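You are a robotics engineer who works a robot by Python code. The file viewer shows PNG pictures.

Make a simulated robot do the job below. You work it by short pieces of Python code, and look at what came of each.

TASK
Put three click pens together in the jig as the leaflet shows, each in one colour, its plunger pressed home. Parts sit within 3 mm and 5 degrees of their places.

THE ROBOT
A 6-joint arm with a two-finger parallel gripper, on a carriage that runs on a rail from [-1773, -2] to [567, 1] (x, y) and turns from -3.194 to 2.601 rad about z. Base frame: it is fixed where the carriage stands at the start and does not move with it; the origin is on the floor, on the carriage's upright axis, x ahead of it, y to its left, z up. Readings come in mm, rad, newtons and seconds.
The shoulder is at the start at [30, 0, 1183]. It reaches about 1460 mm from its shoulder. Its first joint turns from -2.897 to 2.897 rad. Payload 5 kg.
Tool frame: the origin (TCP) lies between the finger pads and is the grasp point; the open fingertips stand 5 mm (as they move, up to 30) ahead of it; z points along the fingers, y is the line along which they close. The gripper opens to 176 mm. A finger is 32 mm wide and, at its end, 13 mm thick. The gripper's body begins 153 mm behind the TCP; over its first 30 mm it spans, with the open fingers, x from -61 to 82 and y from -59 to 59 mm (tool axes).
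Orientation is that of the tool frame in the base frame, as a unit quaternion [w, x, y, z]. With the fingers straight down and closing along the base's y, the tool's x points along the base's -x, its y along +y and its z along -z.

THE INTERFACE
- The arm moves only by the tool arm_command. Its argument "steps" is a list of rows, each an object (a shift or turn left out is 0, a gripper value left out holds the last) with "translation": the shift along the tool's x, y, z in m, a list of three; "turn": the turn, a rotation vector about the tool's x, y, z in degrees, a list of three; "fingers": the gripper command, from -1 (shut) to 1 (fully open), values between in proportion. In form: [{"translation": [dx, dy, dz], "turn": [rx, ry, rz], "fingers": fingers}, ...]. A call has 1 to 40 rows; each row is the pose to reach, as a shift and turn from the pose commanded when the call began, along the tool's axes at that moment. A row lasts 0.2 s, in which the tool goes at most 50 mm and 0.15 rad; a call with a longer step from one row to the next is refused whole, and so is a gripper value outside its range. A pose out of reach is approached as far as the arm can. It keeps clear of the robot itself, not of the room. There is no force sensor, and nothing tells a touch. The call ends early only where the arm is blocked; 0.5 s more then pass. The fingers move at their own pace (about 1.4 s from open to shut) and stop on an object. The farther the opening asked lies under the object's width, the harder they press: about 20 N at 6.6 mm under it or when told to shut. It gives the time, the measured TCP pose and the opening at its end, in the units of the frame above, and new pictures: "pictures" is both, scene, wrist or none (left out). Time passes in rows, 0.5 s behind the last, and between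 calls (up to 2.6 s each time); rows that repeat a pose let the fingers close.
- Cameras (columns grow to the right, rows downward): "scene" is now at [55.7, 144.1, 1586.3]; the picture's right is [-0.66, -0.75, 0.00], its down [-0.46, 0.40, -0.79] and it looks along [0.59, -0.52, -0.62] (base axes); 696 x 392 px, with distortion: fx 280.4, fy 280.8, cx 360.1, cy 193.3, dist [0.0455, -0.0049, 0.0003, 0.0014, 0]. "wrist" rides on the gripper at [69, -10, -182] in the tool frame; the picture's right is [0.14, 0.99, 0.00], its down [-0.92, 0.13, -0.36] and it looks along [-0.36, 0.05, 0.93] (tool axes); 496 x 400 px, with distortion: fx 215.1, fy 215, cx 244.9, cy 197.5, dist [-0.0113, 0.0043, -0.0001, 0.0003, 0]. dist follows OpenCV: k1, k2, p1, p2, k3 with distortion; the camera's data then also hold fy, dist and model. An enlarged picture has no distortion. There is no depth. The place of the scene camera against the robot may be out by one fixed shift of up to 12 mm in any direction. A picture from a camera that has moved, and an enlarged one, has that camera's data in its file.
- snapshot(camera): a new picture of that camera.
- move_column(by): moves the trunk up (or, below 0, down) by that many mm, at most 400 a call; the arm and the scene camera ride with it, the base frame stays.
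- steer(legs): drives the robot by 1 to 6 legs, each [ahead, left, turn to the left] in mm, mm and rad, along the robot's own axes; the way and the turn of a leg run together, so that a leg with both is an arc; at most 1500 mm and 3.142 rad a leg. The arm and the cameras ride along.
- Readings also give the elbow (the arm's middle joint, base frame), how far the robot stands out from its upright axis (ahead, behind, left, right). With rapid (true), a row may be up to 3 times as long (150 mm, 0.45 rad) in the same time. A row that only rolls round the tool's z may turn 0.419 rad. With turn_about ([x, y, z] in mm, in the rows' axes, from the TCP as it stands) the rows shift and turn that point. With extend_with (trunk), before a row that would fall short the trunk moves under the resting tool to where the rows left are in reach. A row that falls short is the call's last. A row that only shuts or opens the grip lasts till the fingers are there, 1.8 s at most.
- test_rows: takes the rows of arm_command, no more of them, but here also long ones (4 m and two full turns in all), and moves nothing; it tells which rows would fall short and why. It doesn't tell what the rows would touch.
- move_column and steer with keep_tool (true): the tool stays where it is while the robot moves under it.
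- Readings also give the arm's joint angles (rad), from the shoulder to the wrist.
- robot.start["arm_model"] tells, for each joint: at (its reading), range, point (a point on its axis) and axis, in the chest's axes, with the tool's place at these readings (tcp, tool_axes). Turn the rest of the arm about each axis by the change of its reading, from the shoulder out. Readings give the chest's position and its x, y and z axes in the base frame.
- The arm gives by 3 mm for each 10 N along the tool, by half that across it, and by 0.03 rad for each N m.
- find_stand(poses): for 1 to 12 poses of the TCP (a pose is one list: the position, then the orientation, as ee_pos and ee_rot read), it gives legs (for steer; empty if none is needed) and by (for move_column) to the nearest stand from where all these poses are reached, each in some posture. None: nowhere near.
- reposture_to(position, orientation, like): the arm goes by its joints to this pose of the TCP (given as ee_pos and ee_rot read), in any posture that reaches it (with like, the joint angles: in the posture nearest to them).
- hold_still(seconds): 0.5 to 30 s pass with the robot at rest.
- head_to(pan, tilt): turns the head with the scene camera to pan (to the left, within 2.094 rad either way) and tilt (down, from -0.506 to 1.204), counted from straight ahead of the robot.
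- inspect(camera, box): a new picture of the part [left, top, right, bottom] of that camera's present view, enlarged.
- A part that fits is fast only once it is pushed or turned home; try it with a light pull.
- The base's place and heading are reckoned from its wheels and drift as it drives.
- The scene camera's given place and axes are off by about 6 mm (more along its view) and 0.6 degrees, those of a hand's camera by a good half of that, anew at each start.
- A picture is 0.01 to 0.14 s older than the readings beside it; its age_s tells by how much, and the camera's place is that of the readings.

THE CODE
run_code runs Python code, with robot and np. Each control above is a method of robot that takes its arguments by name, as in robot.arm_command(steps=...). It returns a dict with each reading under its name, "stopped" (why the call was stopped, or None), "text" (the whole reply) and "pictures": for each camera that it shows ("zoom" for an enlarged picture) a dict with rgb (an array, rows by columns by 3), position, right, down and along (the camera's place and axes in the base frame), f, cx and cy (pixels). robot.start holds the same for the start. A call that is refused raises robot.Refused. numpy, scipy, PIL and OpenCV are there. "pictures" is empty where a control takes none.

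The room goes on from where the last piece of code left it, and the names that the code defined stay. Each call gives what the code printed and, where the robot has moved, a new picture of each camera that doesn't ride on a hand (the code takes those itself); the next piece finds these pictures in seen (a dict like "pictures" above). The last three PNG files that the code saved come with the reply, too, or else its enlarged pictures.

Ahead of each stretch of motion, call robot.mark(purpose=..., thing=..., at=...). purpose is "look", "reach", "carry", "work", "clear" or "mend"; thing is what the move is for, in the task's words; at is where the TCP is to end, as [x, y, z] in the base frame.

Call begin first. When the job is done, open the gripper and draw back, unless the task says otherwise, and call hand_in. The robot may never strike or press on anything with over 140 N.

Request:
begin()

```text
The code runs in /workdir/runs/start0.
time_s: 0.0
ee_pos: [702.0, -189.4, 1086.6]
ee_rot: [0.0, 0.0, 1.0, 0.0]
gripper_width: 176.0
joint angles: [0.274, 0.492, 0.0, 1.904, 0.0, 0.744, -0.274]
elbow: [365.1, -94.1, 1733.2]
trunk travel left (down, up): [-150.0, 200.0]
robot x, y, heading: [-2.2, -3.6, 0.001]
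stands out: [797.0, 2003.0, 357.0, 310.0]
chest position: [0.1, -0.2, 1182.6]
chest axes: [[1.0, 0.0, 0.0], [0.0, 1.0, 0.0], [0.0, 0.0, 1.0]]
head pan, tilt: [-0.717, 0.663]
at 0 s; pictures: scene
```

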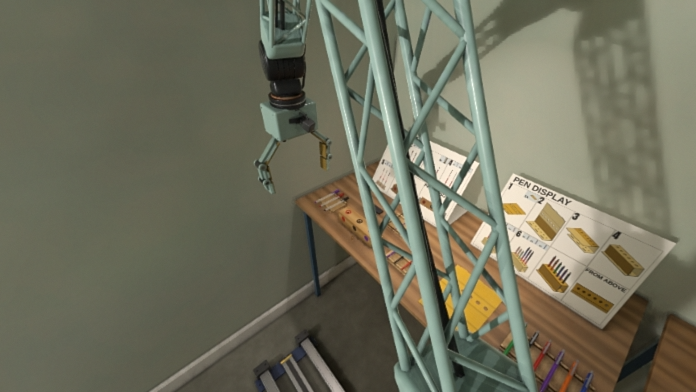

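```python
import json
for k,v in robot.start.items():
    if k not in ('pictures',): print(k, v)
print({k:(v if k!='rgb' else v.shape) for k,v in robot.start['pictures']['scene'].items()})
r=robot.inspect(camera='scene', box=[290,130,490,300])
r=robot.inspect(camera='scene', box=[470,160,690,340])
r=robot.snapshot(camera='wrist')
from PIL import Image
Image.fromarray(r['pictures']['wrist']['rgb']).save('w.png')
print(r['text'])
```

```text
stopped None
text time_s: 0.0
ee_pos: [702.0, -189.4, 1086.6]
ee_rot: [0.0, 0.0, 1.0, 0.0]
gripper_width: 176.0
joint angles: [0.274, 0.492, 0.0, 1.904, 0.0, 0.744, -0.274]
elbow: [365.1, -94.1, 1733.2]
trunk travel left (down, up): [-150.0, 200.0]
robot x, y, heading: [-2.2, -3.6, 0.001]
stands out: [797.0, 2003.0, 357.0, 310.0]
chest position: [0.1, -0.2, 1182.6]
chest axes: [[1.0, 0.0, 0.0], [0.0, 1.0, 0.0], [0.0, 0.0, 1.0]]
head pan, tilt: [-0.717, 0.663]
time_s 0.0
ee_pos [702.0, -189.4, 1086.6]
ee_rot [0.0, 0.0, 1.0, 0.0]
gripper_width 176.0
joint angles [0.274, 0.492, 0.0, 1.904, 0.0, 0.744, -0.274]
elbow [365.1, -94.1, 1733.2]
trunk travel left (down, up) [-150.0, 200.0]
robot x, y, heading [-2.2, -3.6, 0.001]
stands out [797.0, 2003.0, 357.0, 310.0]
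chest position [0.1, -0.2, 1182.6]
chest axes [[1.0, 0.0, 0.0], [0.0, 1.0, 0.0], [0.0, 0.0, 1.0]]
head pan, tilt [-0.717, 0.663]
arm_model {'at': [0.27489, 0.49271, 0.0, 1.90503, 0.0, 0.74386, -0.27471], 'range': [[-2.86234, 2.86234], [-1.46608, 2.05949], [0.0, 0.0], [0.03491, 2.56563], [-2.86234, 2.86234], [-2.00713, 2.00713], [-3.00197, 3.00197]], 'point': [[30.0, 0.0, -178.0], [30.0, 0.0, 0.0], [118.7, -25.0, 171.7], [363.9, -94.1, 551.0], [493.9, -130.8, 470.8], [702.4, -189.6, 235.4], [702.4, -189.6, 165.4]], 'axis': [[0.0, 0.0, -1.0], [0.2714, 0.9625, 0.0], [0.0, 0.0, 0.0], [0.2714, 0.9625, 0.0], [0.6518, -0.1838, -0.7358], [0.2714, 0.9625, 0.0], [0.0, 0.0, -1.0]], 'slides': [False, False, False, False, False, False, False], 'tcp': [702.4, -189.6, -97.6], 'tool_axes': [[-1.0, 0.0, 0.0], [0.0, 1.0, 0.0], [0.0, 0.0, -1.0]]}
{'position': array([  55.7,  144.1, 1586.3]), 'right': array([-0.6568, -0.7541,  0.    ]), 'down': array([-0.4641,  0.4043, -0.7881]), 'along': array([ 0.5943, -0.5176, -0.6155]), 'f': 280.4, 'cx': 360.1, 'cy': 193.3, 'fy': 280.8, 'dist': array([ 0.0455, -0.0049,  0.0003,  0.0014,  0.    ]), 'model': 'radial', 'age_s': 0.111, 'rgb': (392, 696, 3)}
taken
at 0 s; pictures: w.png
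```

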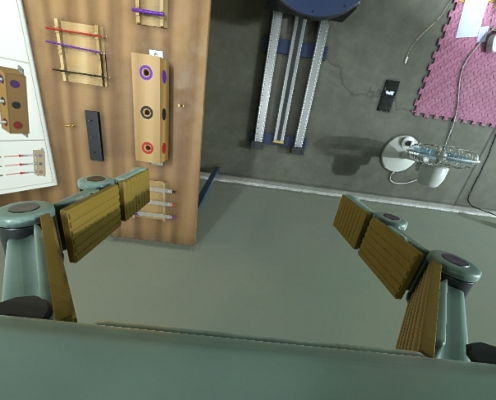

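```python
def zoom(cam, box, name):
    r=robot.inspect(camera=cam, box=box)
    p=r['pictures']['zoom']
    Image.fromarray(p['rgb']).save(name)
    return p
z1=zoom('scene',[290,130,490,300],'a.png')
z2=zoom('wrist',[0,0,200,200],'b.png')
z3=zoom('wrist',[100,140,220,250],'c.png')
print({k:(v if k!='rgb' else v.shape) for k,v in z2.items()})
```

```text
{'position': array([ 633.8, -198.7, 1268.3]), 'right': array([-1.375e-01,  9.905e-01,  9.000e-04]), 'down': array([0.9238, 0.1279, 0.3611]), 'along': array([ 0.3575,  0.0504, -0.9325]), 'f': 420.6, 'cx': 505.3, 'cy': 389.1, 'age_s': 0.102, 'rgb': (394, 496, 3)}
at 0 s; pictures: a.png, b.png, c.png
```

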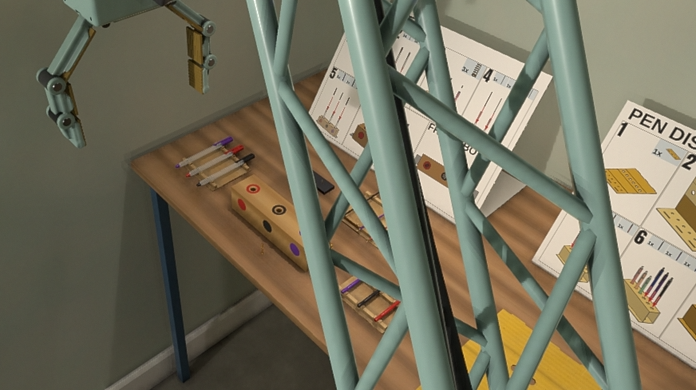

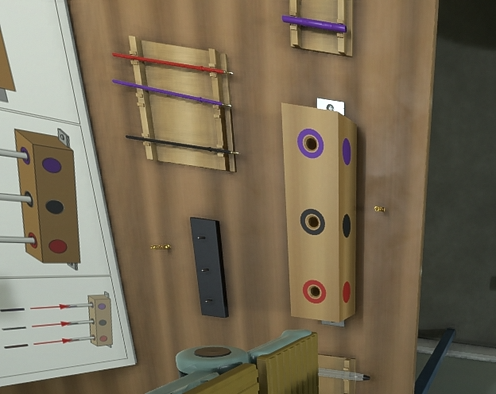

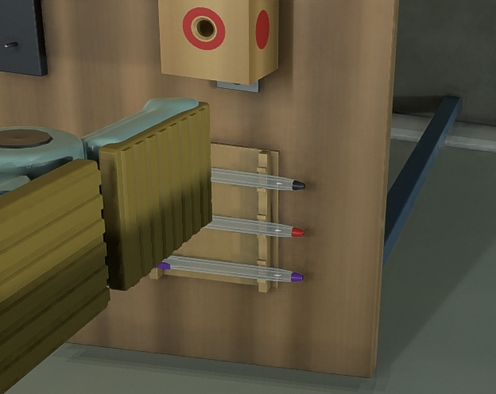

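```python
import cv2
def ray(p,u,v):
    if 'dist' in p and p.get('dist') is not None:
        K=np.array([[p['f'],0,p['cx']],[0,p.get('fy',p['f']),p['cy']],[0,0,1]])
        x,y=cv2.undistortPoints(np.array([[[u,v]]],float),K,np.array(p['dist'],float))[0,0]
    else:
        x,y=(u-p['cx'])/p['f'],(v-p['cy'])/p.get('fy',p['f'])
    d=np.array(p['right'])*x+np.array(p['down'])*y+np.array(p['along'])
    return np.array(p['position'],float), d/np.linalg.norm(d)
def tri(*obs):
    A=np.zeros((3,3));b=np.zeros(3)
    R=[ray(*o) for o in obs]
    for o,d in R:
        M=np.eye(3)-np.outer(d,d);A+=M;b+=M@o
    X=np.linalg.solve(A,b)
    return X,[round(float(np.linalg.norm(np.cross(X-o,d))),2) for o,d in R]
def onz(p,u,v,z):
    o,d=ray(p,u,v);return o+d*(z-o[2])/d[2]
def proj(p,X):
    X=np.array(X,float)-p['position']
    c=np.array([X@p['right'],X@p['down'],X@p['along']])
    x,y=c[0]/c[2],c[1]/c[2]
    if p.get('dist') is not None:
        k1,k2,p1,p2,k3=p['dist'];r2=x*x+y*y;s=1+k1*r2+k2*r2*r2+k3*r2**3
        x,y=x*s+2*p1*x*y+p2*(r2+2*x*x),y*s+p1*(r2+2*y*y)+2*p2*x*y
    return np.array([p['f']*x+p['cx'],p.get('fy',p['f'])*y+p['cy']])
np.set_printoptions(precision=2,suppress=True,linewidth=150)
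print(tri((z1,253,189),(z2,314,291)))
print(tri((z1,280,209),(z2,312,222)))
print(tri((z1,127,163),(z3,375,376)))
print(tri((z1,178,166),(z3,302,277)))
z4=zoom('scene',[370,135,490,230],'a.png')
z5=zoom('scene',[305,180,425,290],'b.png')
z6=zoom('wrist',[0,0,100,200],'c.png')
```

```text
(array([ 723.11, -379.01,  830.67]), [4.59, 4.59])
(array([ 656.7 , -382.01,  827.67]), [3.11, 3.11])
(array([ 982.08, -277.62,  778.86]), [9.64, 9.64])
(array([ 887.47, -329.56,  804.65]), [4.1, 4.1])
at 0 s; pictures: a.png, b.png, c.png
```

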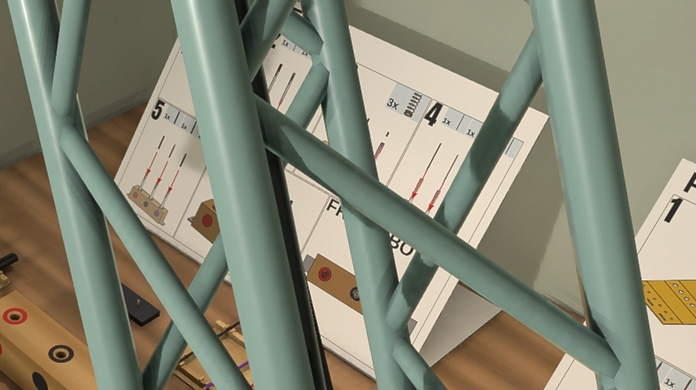

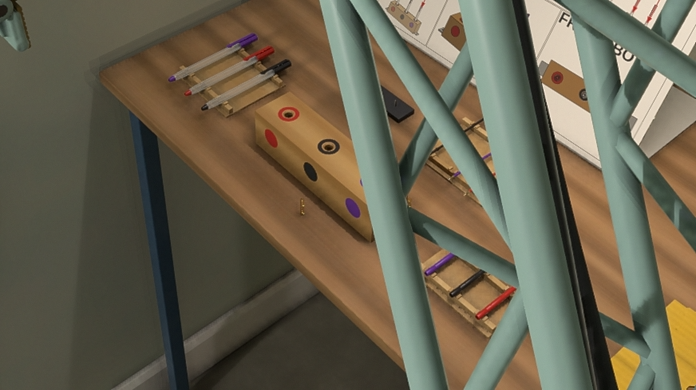

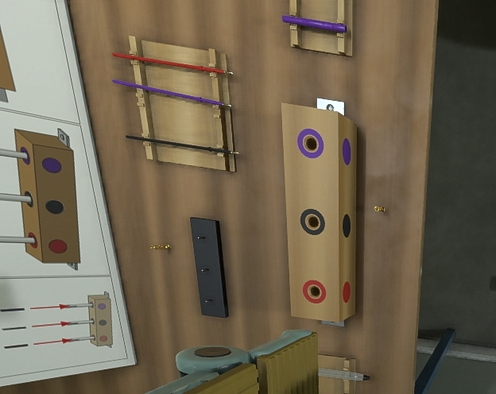

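```python
from scipy.spatial.transform import Rotation as Rot, Slerp
def q2R(q): return Rot.from_quat([q[1],q[2],q[3],q[0]]).as_matrix()
def R2q(R):
    q=Rot.from_matrix(R).as_quat(); return [float(q[3]),float(q[0]),float(q[1]),float(q[2])]
def Rtool(pitch,yaw=0):
    # pitch: degrees below the horizontal, pointing to -y (90 = straight down, >90 pointing to +y); camera on top
    a=np.radians(pitch)
    z=np.array([0,-np.cos(a),-np.sin(a)]);x=np.array([0,-np.sin(a),np.cos(a)]);y=np.cross(z,x)
    return Rot.from_euler('z',yaw,degrees=True).as_matrix()@np.c_[x,y,z]
S={'p':np.array(robot.start['ee_pos'],float),'R':q2R(robot.start['ee_rot']),'f':1.0,'last':robot.start}
def fcmd(w): return float(np.clip(w/88.0-1,-1,1))
def plan(wps,vmax=40.,wmax=0.13,ease=True,blend=True):
    """wps: list of (pos,R,fingers or None) -> list of (pos,R,f) rows"""
    P=[S['p']]+[np.array(w[0],float) for w in wps];Rs=[S['R']]+[w[1] for w in wps]
    F=[S['f']]
    for w in wps: F.append(F[-1] if len(w)<3 or w[2] is None else w[2])
    vs=[w[3] if len(w)>3 else vmax for w in wps]
    T=[0]
    for i in range(len(wps)):
        d=np.linalg.norm(P[i+1]-P[i]);a=Rot.from_matrix(Rs[i].T@Rs[i+1]).magnitude()
        T.append(T[-1]+max(d/vs[i],a/wmax,1e-3))
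    T=np.array(T);tot=T[-1]
    if ease and tot>2.0:
        n=int(np.ceil(tot+1.5)); v=np.ones(n); v[0]=v[-1]=0.45
        if n>4: v[1]=v[-2]=0.8
        ts=np.cumsum(v)/v.sum()*tot
    else:
        n=max(1,int(np.ceil(tot)));ts=np.arange(1,n+1)/n*tot
    sl=Slerp(T,Rot.from_matrix(np.array(Rs)))
    out=[]
    for t in ts:
        t=min(t,tot)
        out.append((np.array([np.interp(t,T,[p[k] for p in P]) for k in range(3)]),sl(t).as_matrix(),float(np.interp(t,T,F))))
    return out
def torows(seq):
    return [{'translation':[float(x) for x in S['R'].T@(p-S['p'])/1000],
             'turn':[float(x) for x in Rot.from_matrix(S['R'].T@R).as_rotvec(degrees=True)],'fingers':f} for p,R,f in seq]
LOG=[]
def report(r):
    p=np.array(r['ee_pos']);R=q2R(r['ee_rot'])
    print('t',r['time_s'],'pos',p,'err',p-S['p'],'rot err(deg,base)',Rot.from_matrix(R@S['R'].T).as_rotvec(degrees=True),'w',r['gripper_width'],'stopped',r['stopped'])
    print('  joints',r['joint angles'],'chest',r['chest position'])
def run(seq,pictures=None,**kw):
    r=None
    for i in range(0,len(seq),40):
        ch=seq[i:i+40]
        a=dict(steps=torows(ch),**kw)
        if pictures: a['pictures']=pictures
        r=robot.arm_command(**a)
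        S['last']=r
        if r['stopped']:
            print('STOPPED',r['text']);S['p']=np.array(r['ee_pos'],float);S['R']=q2R(r['ee_rot']);S['f']=ch[-1][2];break
        S['p'],S['R'],S['f']=ch[-1]
    LOG.append((S['p'].copy(),S['R'].copy(),r['ee_pos'],r['ee_rot'],r['gripper_width']))
    report(r);return r
def go(wps,**kw): return run(plan(wps,**kw))
def test(wps,**kw):
    r=robot.test_rows(steps=torows(plan(wps,**kw))[:40]);print(r['text'])
test([([690,-370,1030],Rtool(42))])
```

```text
every row is in reach
at 0 s; pictures: scene
```

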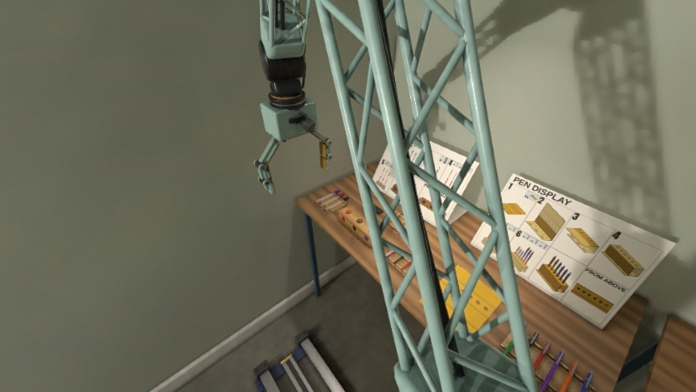

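```python
import time, pickle
V={}
def mosaic(cam,box,k=6):
    W,H=(496,400) if cam=='wrist' else (696,392)
    bw,bh=W/k,H/k
    l,t,r_,b=box
    nx=max(1,int(np.ceil((r_-l-bw)/(bw*0.88)))+1);ny=max(1,int(np.ceil((b-t-bh)/(bh*0.88)))+1)
    tiles=[]
    for y in np.linspace(t,max(t,b-bh),ny):
        for x in np.linspace(l,max(l,r_-bw),nx):
            x0=int(np.clip(round(x),0,W-int(bw)));y0=int(np.clip(round(y),0,H-int(bh)))
            tiles.append(robot.inspect(camera=cam,box=[x0,y0,x0+int(bw),y0+int(bh)])['pictures']['zoom'])
    f=float(np.median([p['f'] for p in tiles]))
    xs=[((-p['cx'])/p['f']*f,(p['rgb'].shape[1]-1-p['cx'])/p['f']*f) for p in tiles]
    ys=[((-p['cy'])/p['f']*f,(p['rgb'].shape[0]-1-p['cy'])/p['f']*f) for p in tiles]
    x0,x1=min(a for a,b in xs),max(b for a,b in xs);y0,y1=min(a for a,b in ys),max(b for a,b in ys)
    w,h=int(x1-x0)+1,int(y1-y0)+1
    acc=np.zeros((h,w,3),np.float32);wt=np.zeros((h,w),np.float32)
    for p in tiles:
        s=f/p['f'];M=np.array([[s,0,-p['cx']*s-x0],[0,s,-p['cy']*s-y0]])
        m=np.zeros(p['rgb'].shape[:2],np.float32);m[2:-2,2:-2]=1
        m=cv2.warpAffine(m,M,(w,h));acc+=cv2.warpAffine(p['rgb'].astype(np.float32),M,(w,h),flags=cv2.INTER_CUBIC)*m[...,None];wt+=m
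    img=np.clip(acc/np.maximum(wt,1e-6)[...,None],0,255).astype(np.uint8)
    p=tiles[0]
    return dict(rgb=img,position=np.array(p['position']),right=np.array(p['right']),down=np.array(p['down']),along=np.array(p['along']),f=f,cx=-x0,cy=-y0,
                ee=np.array(S['last']['ee_pos']),eR=q2R(S['last']['ee_rot']),w=S['last']['gripper_width'],cam=cam)
t0=time.time()
for bx in ([0,0,82,66],[200,160,282,226]):
    p=robot.inspect(camera='wrist',box=bx)['pictures']['zoom'];print({k:(v if k!='rgb' else v.shape) for k,v in p.items()})
V['w0']=mosaic('wrist',[30,0,220,250])
print(time.time()-t0,V['w0']['rgb'].shape)
Image.fromarray(V['w0']['rgb']).save('a.png')
```

```text
{'position': array([ 633.8, -198.7, 1268.3]), 'right': array([-0.14,  0.99,  0.  ]), 'down': array([0.92, 0.13, 0.36]), 'along': array([ 0.36,  0.05, -0.93]), 'f': 1273.1, 'cx': 1464.1, 'cy': 1178.2, 'age_s': 0.102, 'rgb': (394, 496, 3)}
{'position': array([ 633.8, -198.7, 1268.3]), 'right': array([-0.14,  0.99,  0.  ]), 'down': array([0.92, 0.13, 0.36]), 'along': array([ 0.36,  0.05, -0.93]), 'f': 1284.4, 'cx': 271.1, 'cy': 224.0, 'age_s': 0.102, 'rgb': (394, 496, 3)}
10.017277956008911 (1485, 1136, 3)
at 0 s; pictures: a.png
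```

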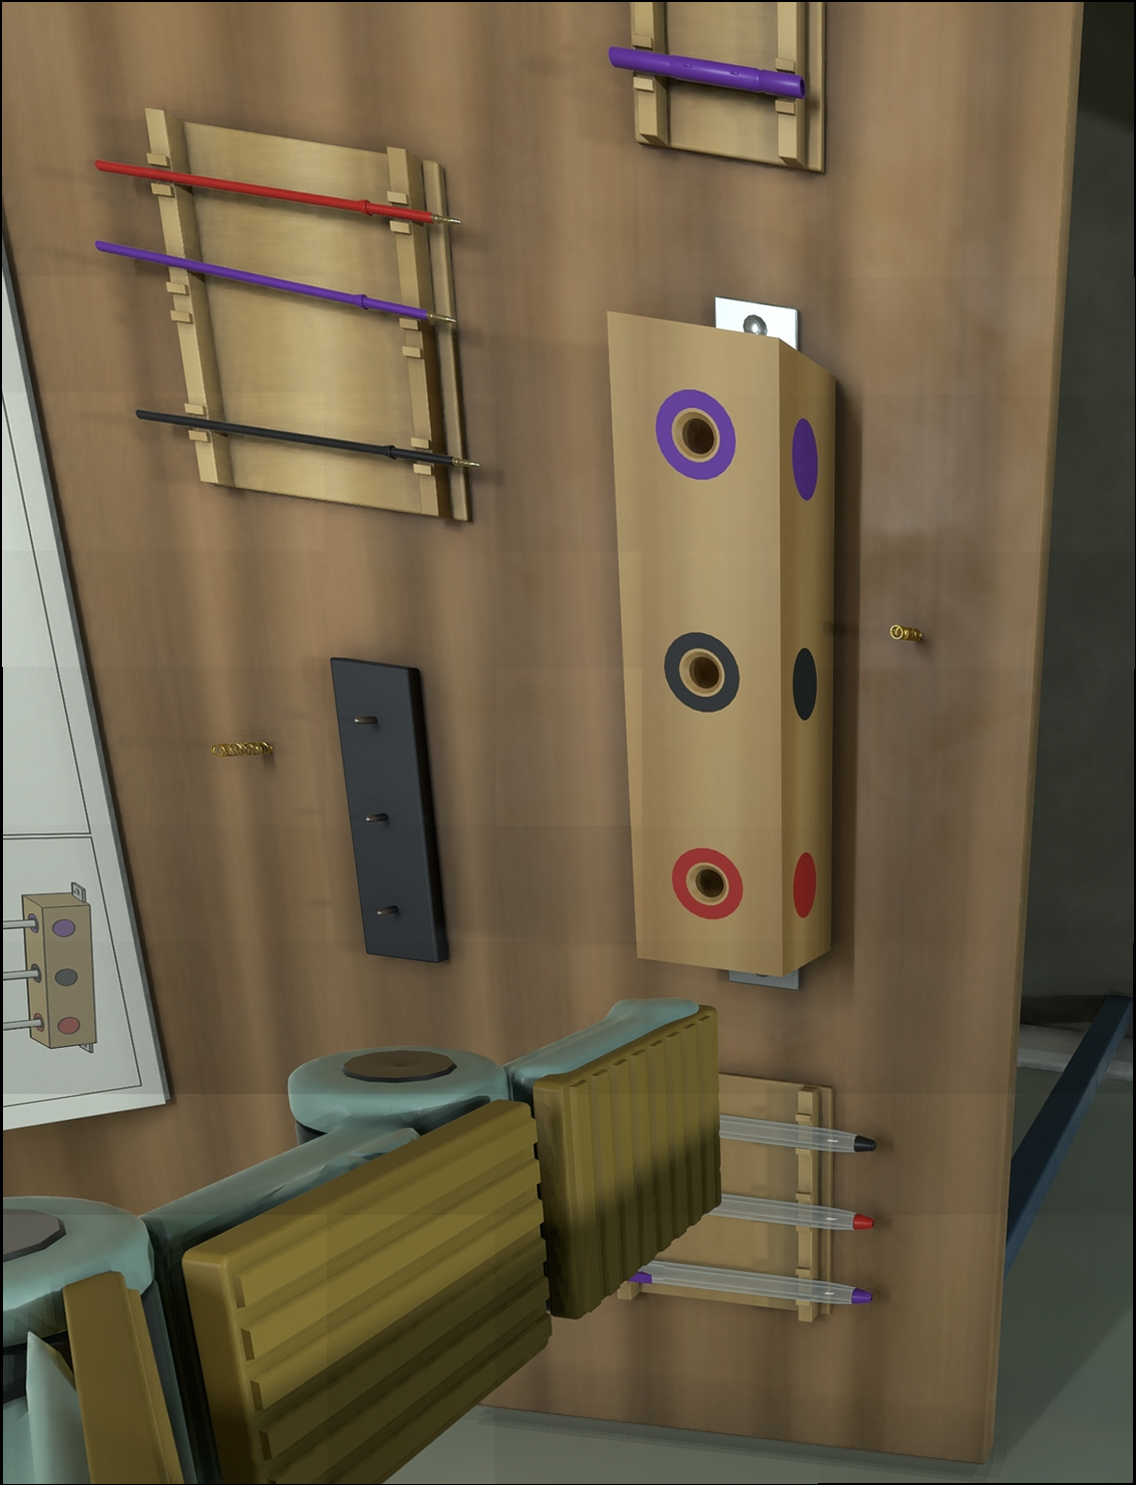

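```python
V['s0']=mosaic('scene',[290,135,490,300])
robot.mark(purpose='look',thing='leaflet',at=[690,-370,1030])
r=go([([690,-370,1030],Rtool(42),fcmd(120))])
def snap(cam='wrist',name='w.png',k=2):
    p=robot.snapshot(camera=cam)['pictures'][cam]
    Image.fromarray(p['rgb']).resize((p['rgb'].shape[1]*k,p['rgb'].shape[0]*k),Image.LANCZOS).save(name);return p
p=snap()
```

```text
t 3.8 pos [ 690.6 -369.8 1028.9] err [ 0.6  0.2 -1.1] rot err(deg,base) [ 0.12  0.12 -0.14] w 120.0 stopped None
  joints [0.185, 0.674, 0.0, 2.049, -1.368, 0.841, -0.571] chest [0.1, -0.2, 1182.6]
at 4 s; pictures: scene, w.png
```

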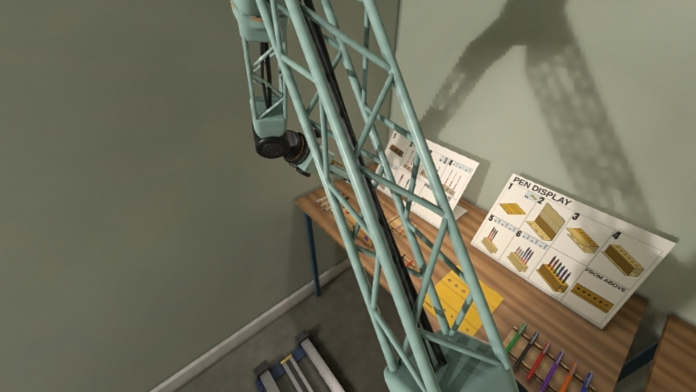

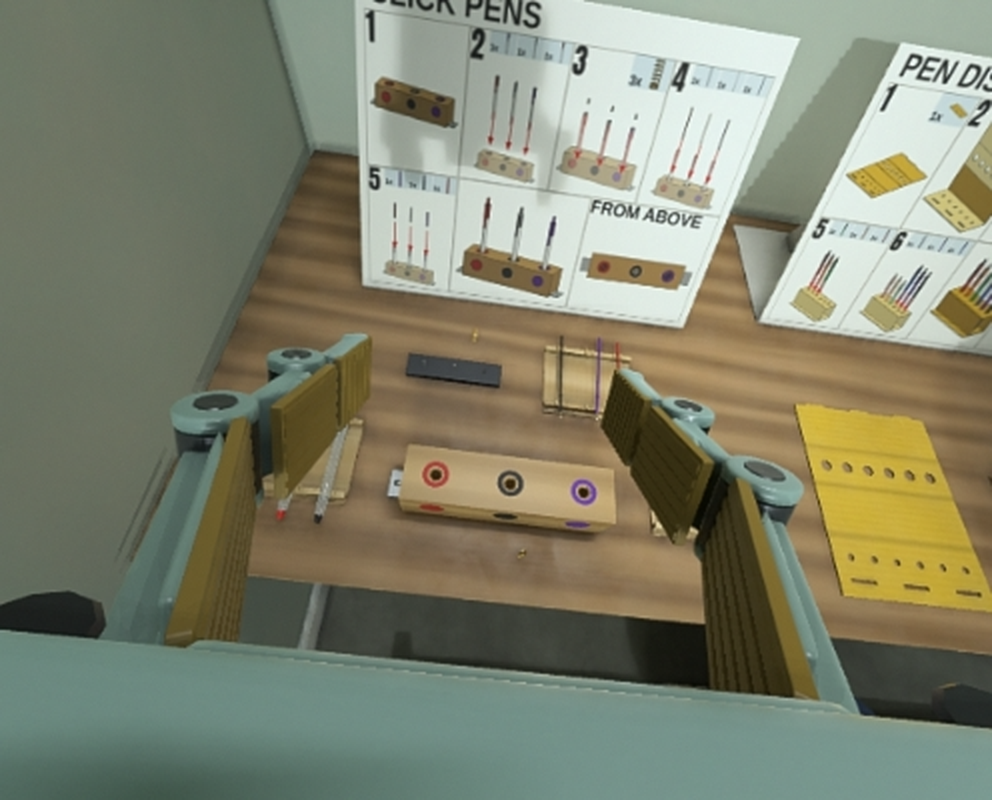

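```python
V['w1']=mosaic('wrist',[120,0,410,300])
im=V['w1']['rgb'];print(im.shape)
Image.fromarray(im[:1020,320:]).save('a.png')
Image.fromarray(im[950:,:1450]).save('b.png')
```

```text
(1785, 1733, 3)
at 4 s; pictures: a.png, b.png
```

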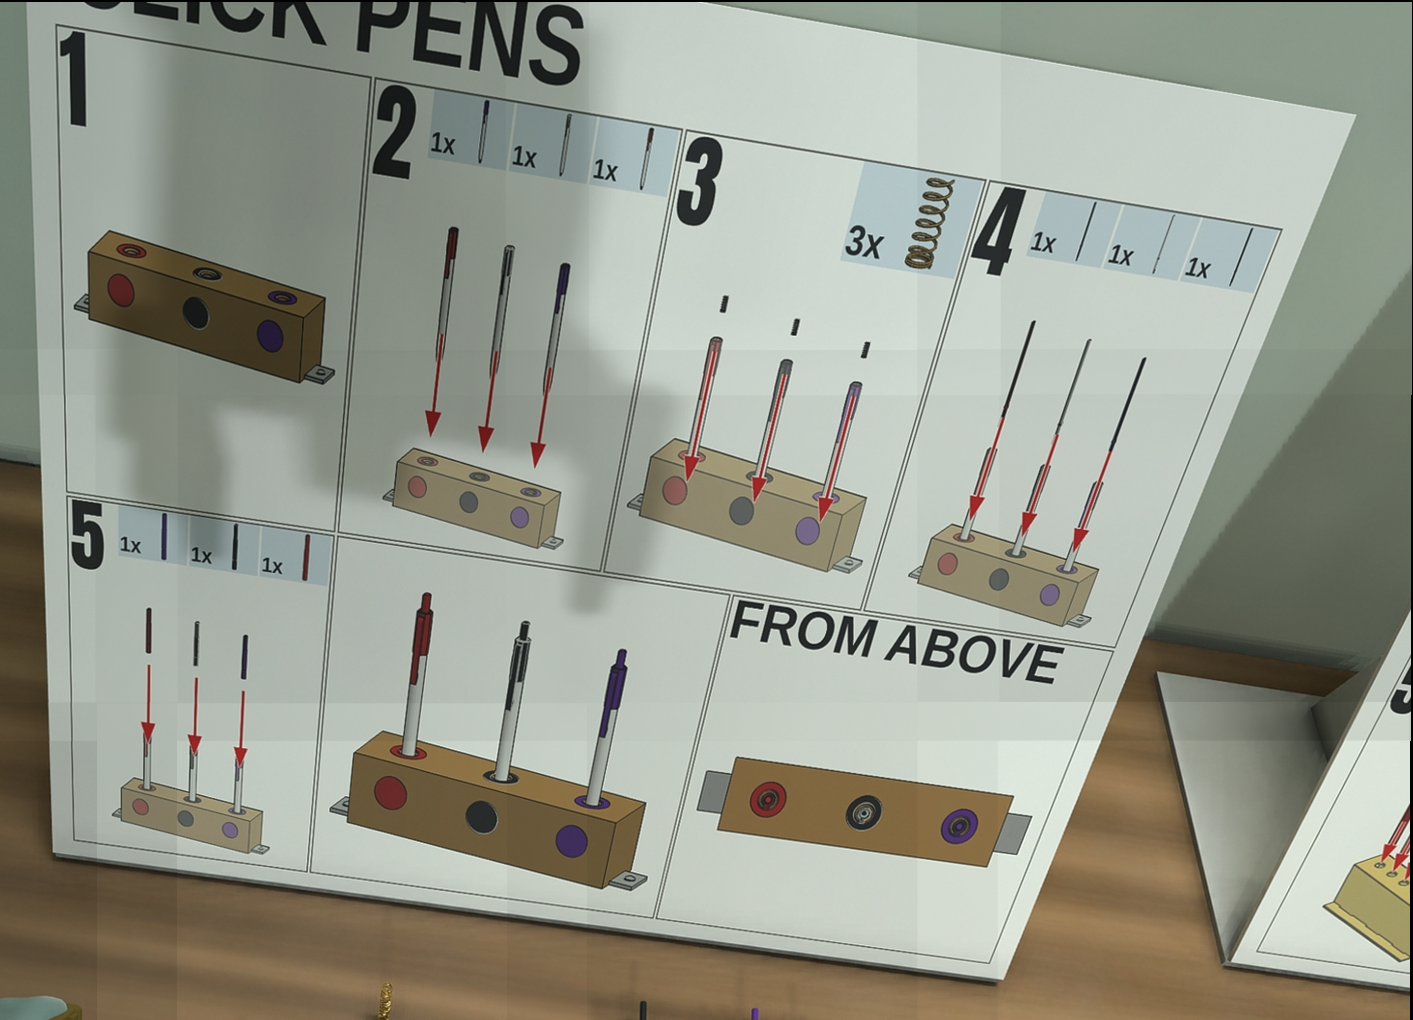

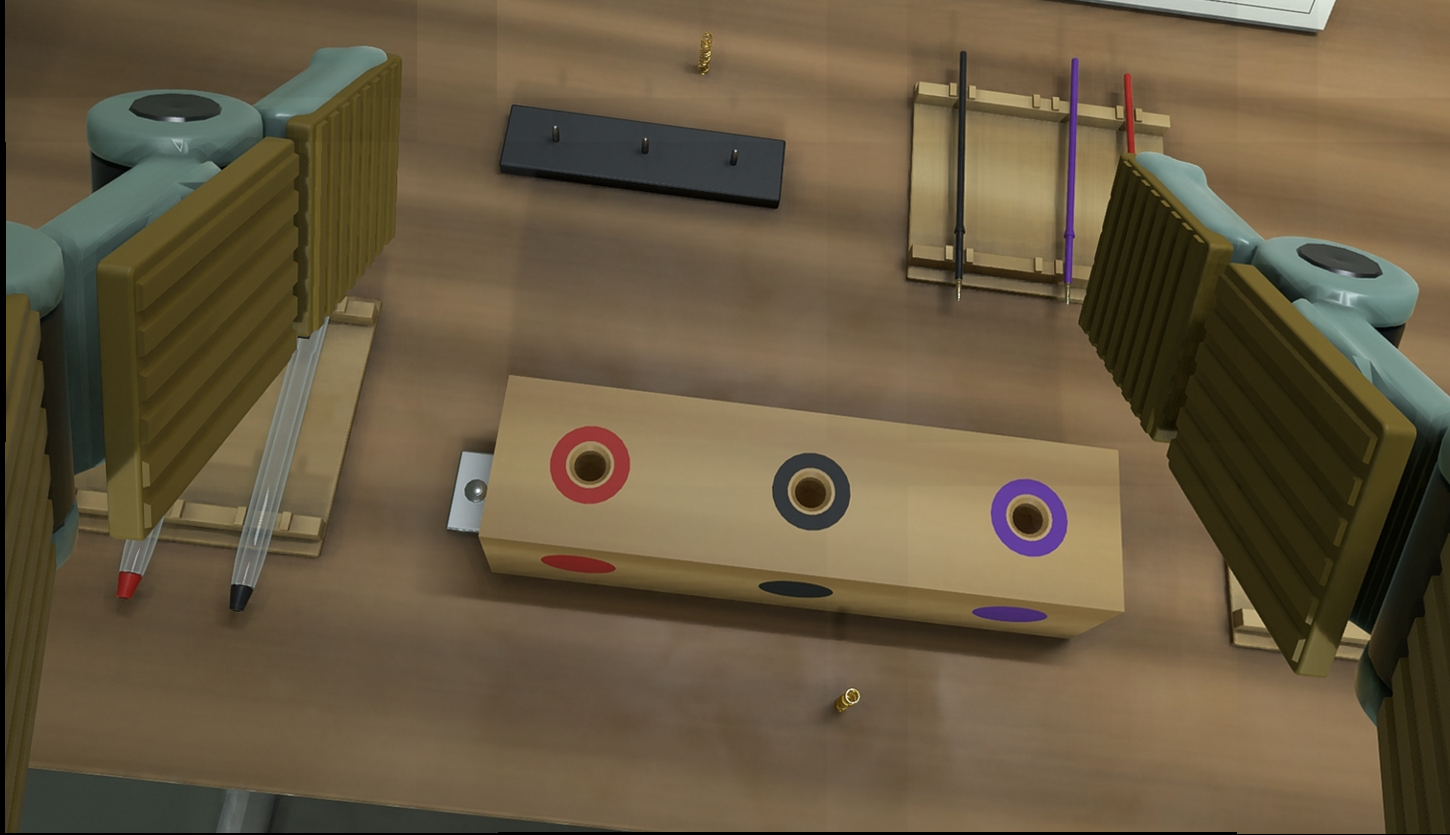

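```python
Image.fromarray(V['s0']['rgb']).save('a.png')
V['s1']=mosaic('scene',[290,135,490,300])
Image.fromarray(V['s1']['rgb']).save('b.png')
def crop(p,box,name,k=2):
    im=Image.fromarray(p['rgb']).crop(box);im.resize((int(im.width*k),int(im.height*k)),Image.LANCZOS).save(name)
crop(V['w1'],(620,560,1420,920),'c.png',2)
```

```text
at 4 s; pictures: a.png, b.png, c.png
```

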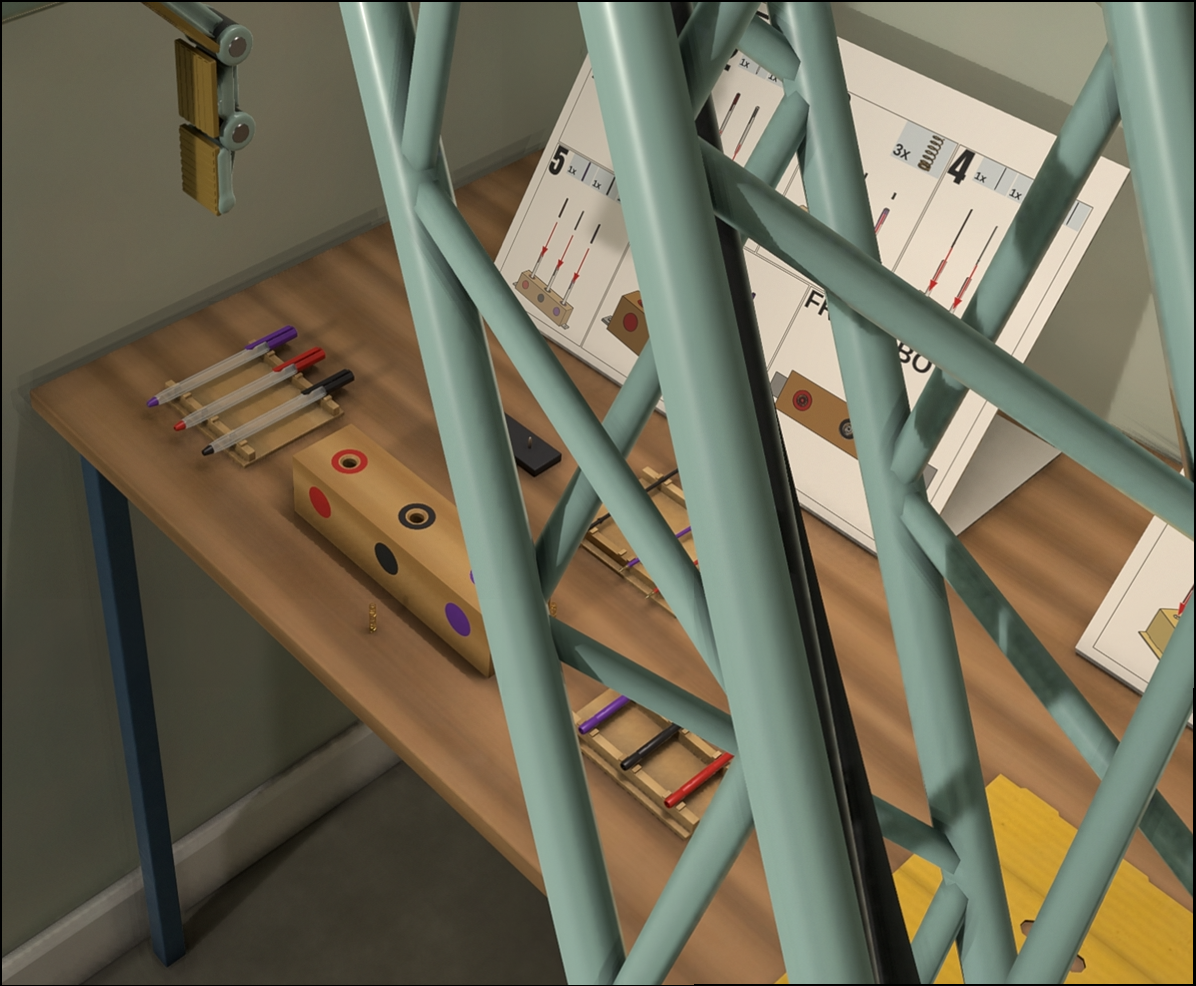

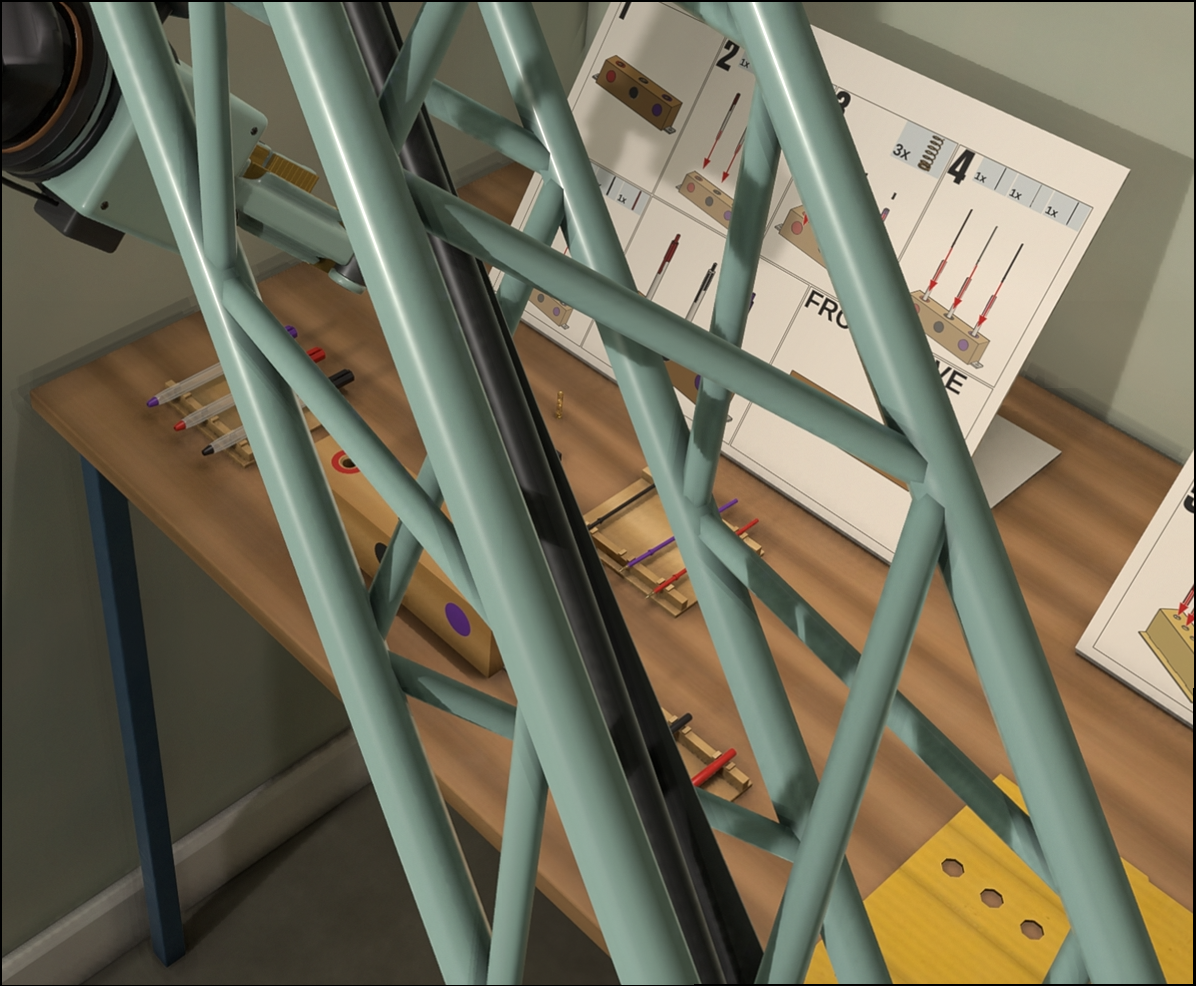

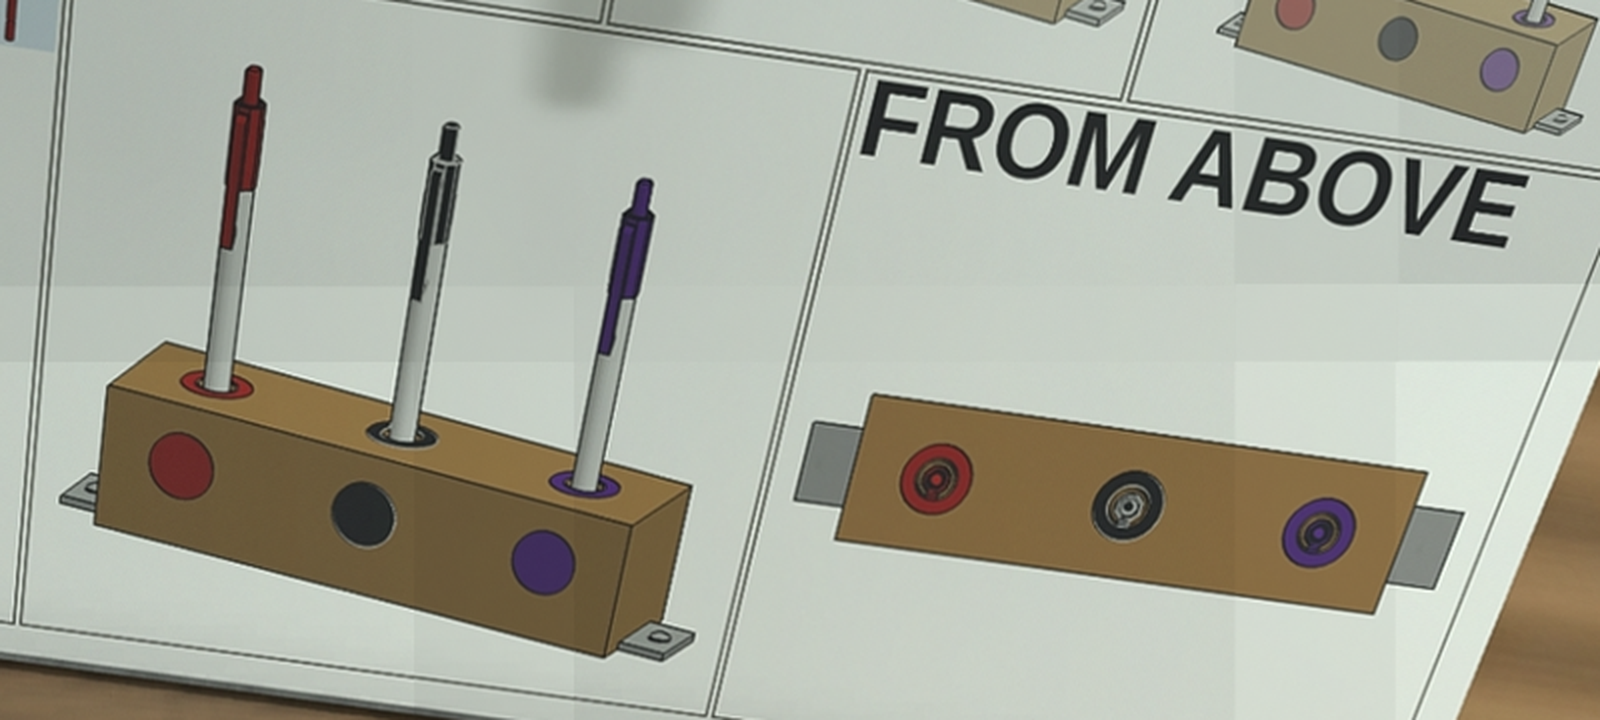

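```python
w0,w1,s0,s1=V['w0'],V['w1'],V['s0'],V['s1']
pairs={'jBR':((608,312),(1118,1400)),'jFR':((779,338),(1124,1561)),'jFL':((782,975),(479,1488)),'jBL':((637,957),(510,1326)),
'hP':((696,434),(1029,1468)),'hK':((702,672),(811,1441)),'hR':((707,883),(590,1415)),
'sprA top':((897,632),(852,1646)),'sprA bot':((917,635),(842,1656)),'sprB top':((216,749),(707,986)),'sprB bot':((268,748),(704,1021)),
'refK tip':((480,465),(958,1250)),'refK end':((137,413),(963,1002)),'refP tip':((456,321),(1068,1254)),'refP end':((96,244),(1075,1009)),'refR end':((96,164),(1127,1025)),
'barK tip':((875,1145),(238,1557)),'barR tip':((873,1223),(125,1545)),'leafBL':((167,1102),(373,856)),'jbotFR':((835,377),(1070,1588)),'jbotFL':((831,950),(492,1522))}
for k,(a,b) in pairs.items(): print(k,*tri((w0,*a),(w1,*b)))
print('scene')
print(tri((s0,349,461),(w0,707,883),(w1,590,1415)))
print(tri((s0,416,516),(w0,702,672),(w1,811,1441)))
for z in (780,): 
    print(onz(s0,553,613,z),onz(s0,373,630,z),onz(s1,559,415,z))
    print(onz(w1,1322,980,z),onz(w0,990,1460,z))
print(tri((s1,1130,170),(w1,1676,114)))
```

```text
jBR [ 559.93 -408.55  831.36] [0.95, 0.95]
jFR [ 559.01 -360.36  828.41] [1.04, 1.04]
jFL [ 748.65 -358.38  833.91] [1.56, 1.56]
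jBL [ 747.73 -405.01  839.68] [1.62, 1.62]
hP [ 587.81 -384.41  830.1 ] [0.82, 0.82]
hK [ 654.69 -383.94  831.77] [1.17, 1.17]
hR [ 720.59 -382.76  834.99] [1.42, 1.42]
sprA top [ 634.2  -331.51  801.21] [1.45, 1.45]
sprA bot [ 634.01 -330.54  780.86] [1.84, 1.84]
sprB top [ 702.37 -550.05  819.57] [0.5, 0.5]
sprB bot [ 701.98 -545.62  802.87] [0.87, 0.87]
refK tip [ 603.15 -467.69  798.5 ] [0.91, 0.91]
refK end [ 603.94 -570.75  803.35] [0.2, 0.2]
refP tip [ 563.52 -471.53  798.69] [0.91, 0.91]
refP end [ 558.97 -576.36  801.32] [0.11, 0.11]
refR end [ 538.09 -572.69  800.82] [0.01, 0.01]
barK tip [ 822.7  -338.11  791.17] [2.83, 2.83]
barR tip [ 856.65 -338.07  790.9 ] [2.89, 2.89]
leafBL [ 826.84 -577.19  832.19] [0.55, 0.55]
jbotFR [ 559.31 -359.86  780.17] [1.24, 1.24]
jbotFL [ 749.33 -358.54  783.78] [2.14, 2.14]
scene
(array([ 722.01, -380.41,  832.7 ]), [6.44, 2.02, 4.55])
(array([ 655.68, -381.8 ,  829.16]), [6.13, 2.06, 4.17])
[ 568.49 -416.29  780.  ] [ 633.73 -318.95  780.  ] [ 707.09 -559.32  780.  ]
[ 442.68 -625.05  780.  ] [ 973.86 -285.19  780.  ]
(array([ 440.76, -777.36, 1027.33]), [0.95, 0.95])
at 4 s; pictures: none, as the robot has not moved
```

```python
from scipy.optimize import least_squares
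from scipy.ndimage import map_coordinates, gaussian_filter
for v in (w0,w1):
    C=np.c_[v['right'],v['down'],v['along']]
    print(v['eR'].T@(v['position']-v['ee']),'\n',np.round(v['eR'].T@C*1000,1))
print(S['last']['text'])
def projs(p,X):
    X=np.atleast_2d(np.array(X,float))-p['position']
    return np.c_[p['f']*(X@p['right'])/(X@p['along'])+p['cx'],p['f']*(X@p['down'])/(X@p['along'])+p['cy']]
def samp(p,uv):
    uv=np.asarray(uv);return np.stack([map_coordinates(p['rgb'][...,c].astype(np.float32),[uv[...,1],uv[...,0]],order=1,mode='nearest') for c in range(3)],-1)
def edge_along(p,a,b,n=41):
    """strongest colour edge on the segment a-b (pixels); a,b arrays Nx2"""
    t=np.linspace(0,1,n);uv=a[:,None,:]*(1-t)[None,:,None]+b[:,None,:]*t[None,:,None]
    I=gaussian_filter(samp(p,uv),(0,1.5,0));g=np.linalg.norm(np.gradient(I,axis=1),axis=2)
    g[:,:2]=0;g[:,-2:]=0;i=np.clip(g.argmax(1),1,n-2);k=np.arange(len(a))
    den=g[k,i-1]-2*g[k,i]+g[k,i+1];d=np.where(den<0,0.5*(g[k,i-1]-g[k,i+1])/np.minimum(den,-1e-9),0)
    tt=(i+np.clip(d,-1,1))/(n-1);return a*(1-tt[:,None])+b*tt[:,None],g[k,i]
def onplane(p,uv,X0,nrm):
    uv=np.atleast_2d(uv);d=np.outer((uv[:,0]-p['cx'])/p['f'],p['right'])+np.outer((uv[:,1]-p['cy'])/p['f'],p['down'])+p['along']
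    t=((np.array(X0)-p['position'])@nrm)/(d@nrm);return p['position']+d*t[:,None]
def ring(p,uv,X0,R=11.5,nrm=(0,0,1),dr=2.0,verbose=True):
    nrm=np.array(nrm,float);c=onplane(p,uv,X0,nrm)[0]
    e1=np.array([1.,0,0]);e1-=nrm*(e1@nrm);e1/=np.linalg.norm(e1);e2=np.cross(nrm,e1)
    th=np.linspace(0,2*np.pi,90,endpoint=False);D=np.outer(np.cos(th),e1)+np.outer(np.sin(th),e2)
    for it in range(3):
        e,g=edge_along(p,projs(p,c+D*(R-dr)),projs(p,c+D*(R+dr)))
        Q=onplane(p,e,c,nrm)-c;q=np.c_[Q@e1,Q@e2]
        s=least_squares(lambda x:np.linalg.norm(q-x[:2],axis=1)-x[2],[0,0,R],loss='cauchy',f_scale=0.1)
        c=c+s.x[0]*e1+s.x[1]*e2;R=s.x[2];dr=max(1.0,dr*0.6)
    if verbose: print('ring',c,round(R,2),'mad',np.round(np.median(np.abs(s.fun)),3))
    return projs(p,c)[0]
def line(p,a,b,w=5,n=30):
    a=np.array(a,float);b=np.array(b,float);t=np.linspace(0.06,0.94,n);m=a+np.outer(t,b-a)
    d=(b-a)/np.linalg.norm(b-a);nn=np.array([-d[1],d[0]])
    e,g=edge_along(p,m-nn*w,m+nn*w,n=int(8*w+1))
    off=(e-m)@nn;s=least_squares(lambda x:x[0]+x[1]*t-off,[np.median(off),0],loss='cauchy',f_scale=0.3)
    return np.cross([*(a+nn*s.x[0]),1],[*(b+nn*(s.x[0]+s.x[1])),1])
def quad(p,pts,w=5):
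    L=[line(p,pts[i],pts[(i+1)%4],w) for i in range(4)]
    out=[]
    for i in range(4):
        x=np.cross(L[i-1],L[i]);out.append(x[:2]/x[2])
    return np.array(out)
OBS={}
def add(view,name,uv,s=1.0): OBS[(view,name)]=(np.array(uv,float),s)
for j,vn in enumerate(('w0','w1')):
    for h in ('hP','hK','hR'): add(vn,h,ring(V[vn],pairs[h][j],[0,0,830]),0.3)
    nm=['jBR','jFR','jFL','jBL'];q=quad(V[vn],[pairs[k][j] for k in nm]);print(q)
    for k,u in zip(nm,q): add(vn,k,u,0.5)
    for k in pairs:
        if (vn,k) not in OBS: add(vn,k,pairs[k][j],2.0)
for h,u in (('hR',(349,461)),('hK',(416,516))): add('s0',h,ring(s0,u,[0,0,826]),0.3)
for h,u0,u1,us in (('dP',(805,459),(1009,1564),(457,619)),('dK',(805,683),(795,1539),(386,559)),('dR',(805,884),(578,1514),(320,502))):
    add('w0',h,ring(w0,u0,[0,-359,0],R=11,nrm=(0,1,0),dr=3),0.5);add('w1',h,ring(w1,u1,[0,-359,0],R=11,nrm=(0,1,0),dr=3),0.5);add('s0',h,ring(s0,us,[0,-355,0],R=11,nrm=(0,1,0),dr=3),0.5)
```

```text
[  68.2   -9.3 -181.7] 
 [[ 137.5 -923.8 -357.5]
 [ 990.5  127.9   50.4]
 [  -0.9 -361.1  932.5]]
[  68.54  -10.04 -182.01] 
 [[ 138.9 -923.6 -357.4]
 [ 990.4  130.3   48.5]
 [   1.8 -360.7  932.8]]
time_s: 3.8
ee_pos: [690.6, -369.8, 1028.9]
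ee_rot: [-0.288, -0.646, 0.647, -0.286]
gripper_width: 120.0
joint angles: [0.185, 0.674, 0.0, 2.049, -1.368, 0.841, -0.571]
elbow: [465.0, -81.8, 1666.2]
joints allow a turn about the tool's z of: [3.491, -2.443]
trunk travel left (down, up): [-150.0, 200.0]
robot x, y, heading: [-2.2, -3.6, 0.001]
stands out: [797.0, 2003.0, 357.0, 398.0]
chest position: [0.1, -0.2, 1182.6]
chest axes: [[1.0, 0.0, 0.0], [0.0, 1.0, 0.0], [0.0, 0.0, 1.0]]
head pan, tilt: [-0.717, 0.663]
ring [ 588.49 -383.93  830.  ] 11.87 mad 0.034
ring [ 655.55 -383.83  830.  ] 11.87 mad 0.039
ring [ 722.67 -383.73  830.  ] 11.87 mad 0.034
[[606.52 310.45]
 [778.53 337.12]
 [781.93 976.61]
 [636.41 957.3 ]]
ring [ 587.33 -385.49  830.  ] 11.75 mad 0.03
ring [ 653.73 -385.5   830.  ] 11.75 mad 0.035
ring [ 720.05 -385.54  830.  ] 11.76 mad 0.038
[[1117.78 1399.28]
 [1123.9  1561.34]
 [ 477.76 1485.79]
 [ 508.58 1324.35]]
ring [ 728.95 -378.26  826.  ] 12.32 mad 0.148
ring [ 658.61 -377.55  826.  ] 12.27 mad 0.09
ring [ 588.36 -359.    807.75] 11.52 mad 0.08
ring [ 589.47 -359.    816.56] 11.12 mad 0.145
ring [ 593.55 -355.    797.25] 11.86 mad 0.1
ring [ 655.6  -359.    807.46] 11.52 mad 0.077
ring [ 654.62 -359.    816.56] 11.15 mad 0.105
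ring [ 663.3  -355.    798.35] 11.87 mad 0.132
ring [ 722.99 -359.    807.13] 11.54 mad 0.072
ring [ 719.7  -359.    816.73] 11.14 mad 0.139
ring [ 733.33 -355.    799.42] 11.8 mad 0.227
at 4 s; pictures: none, as the robot has not moved
```

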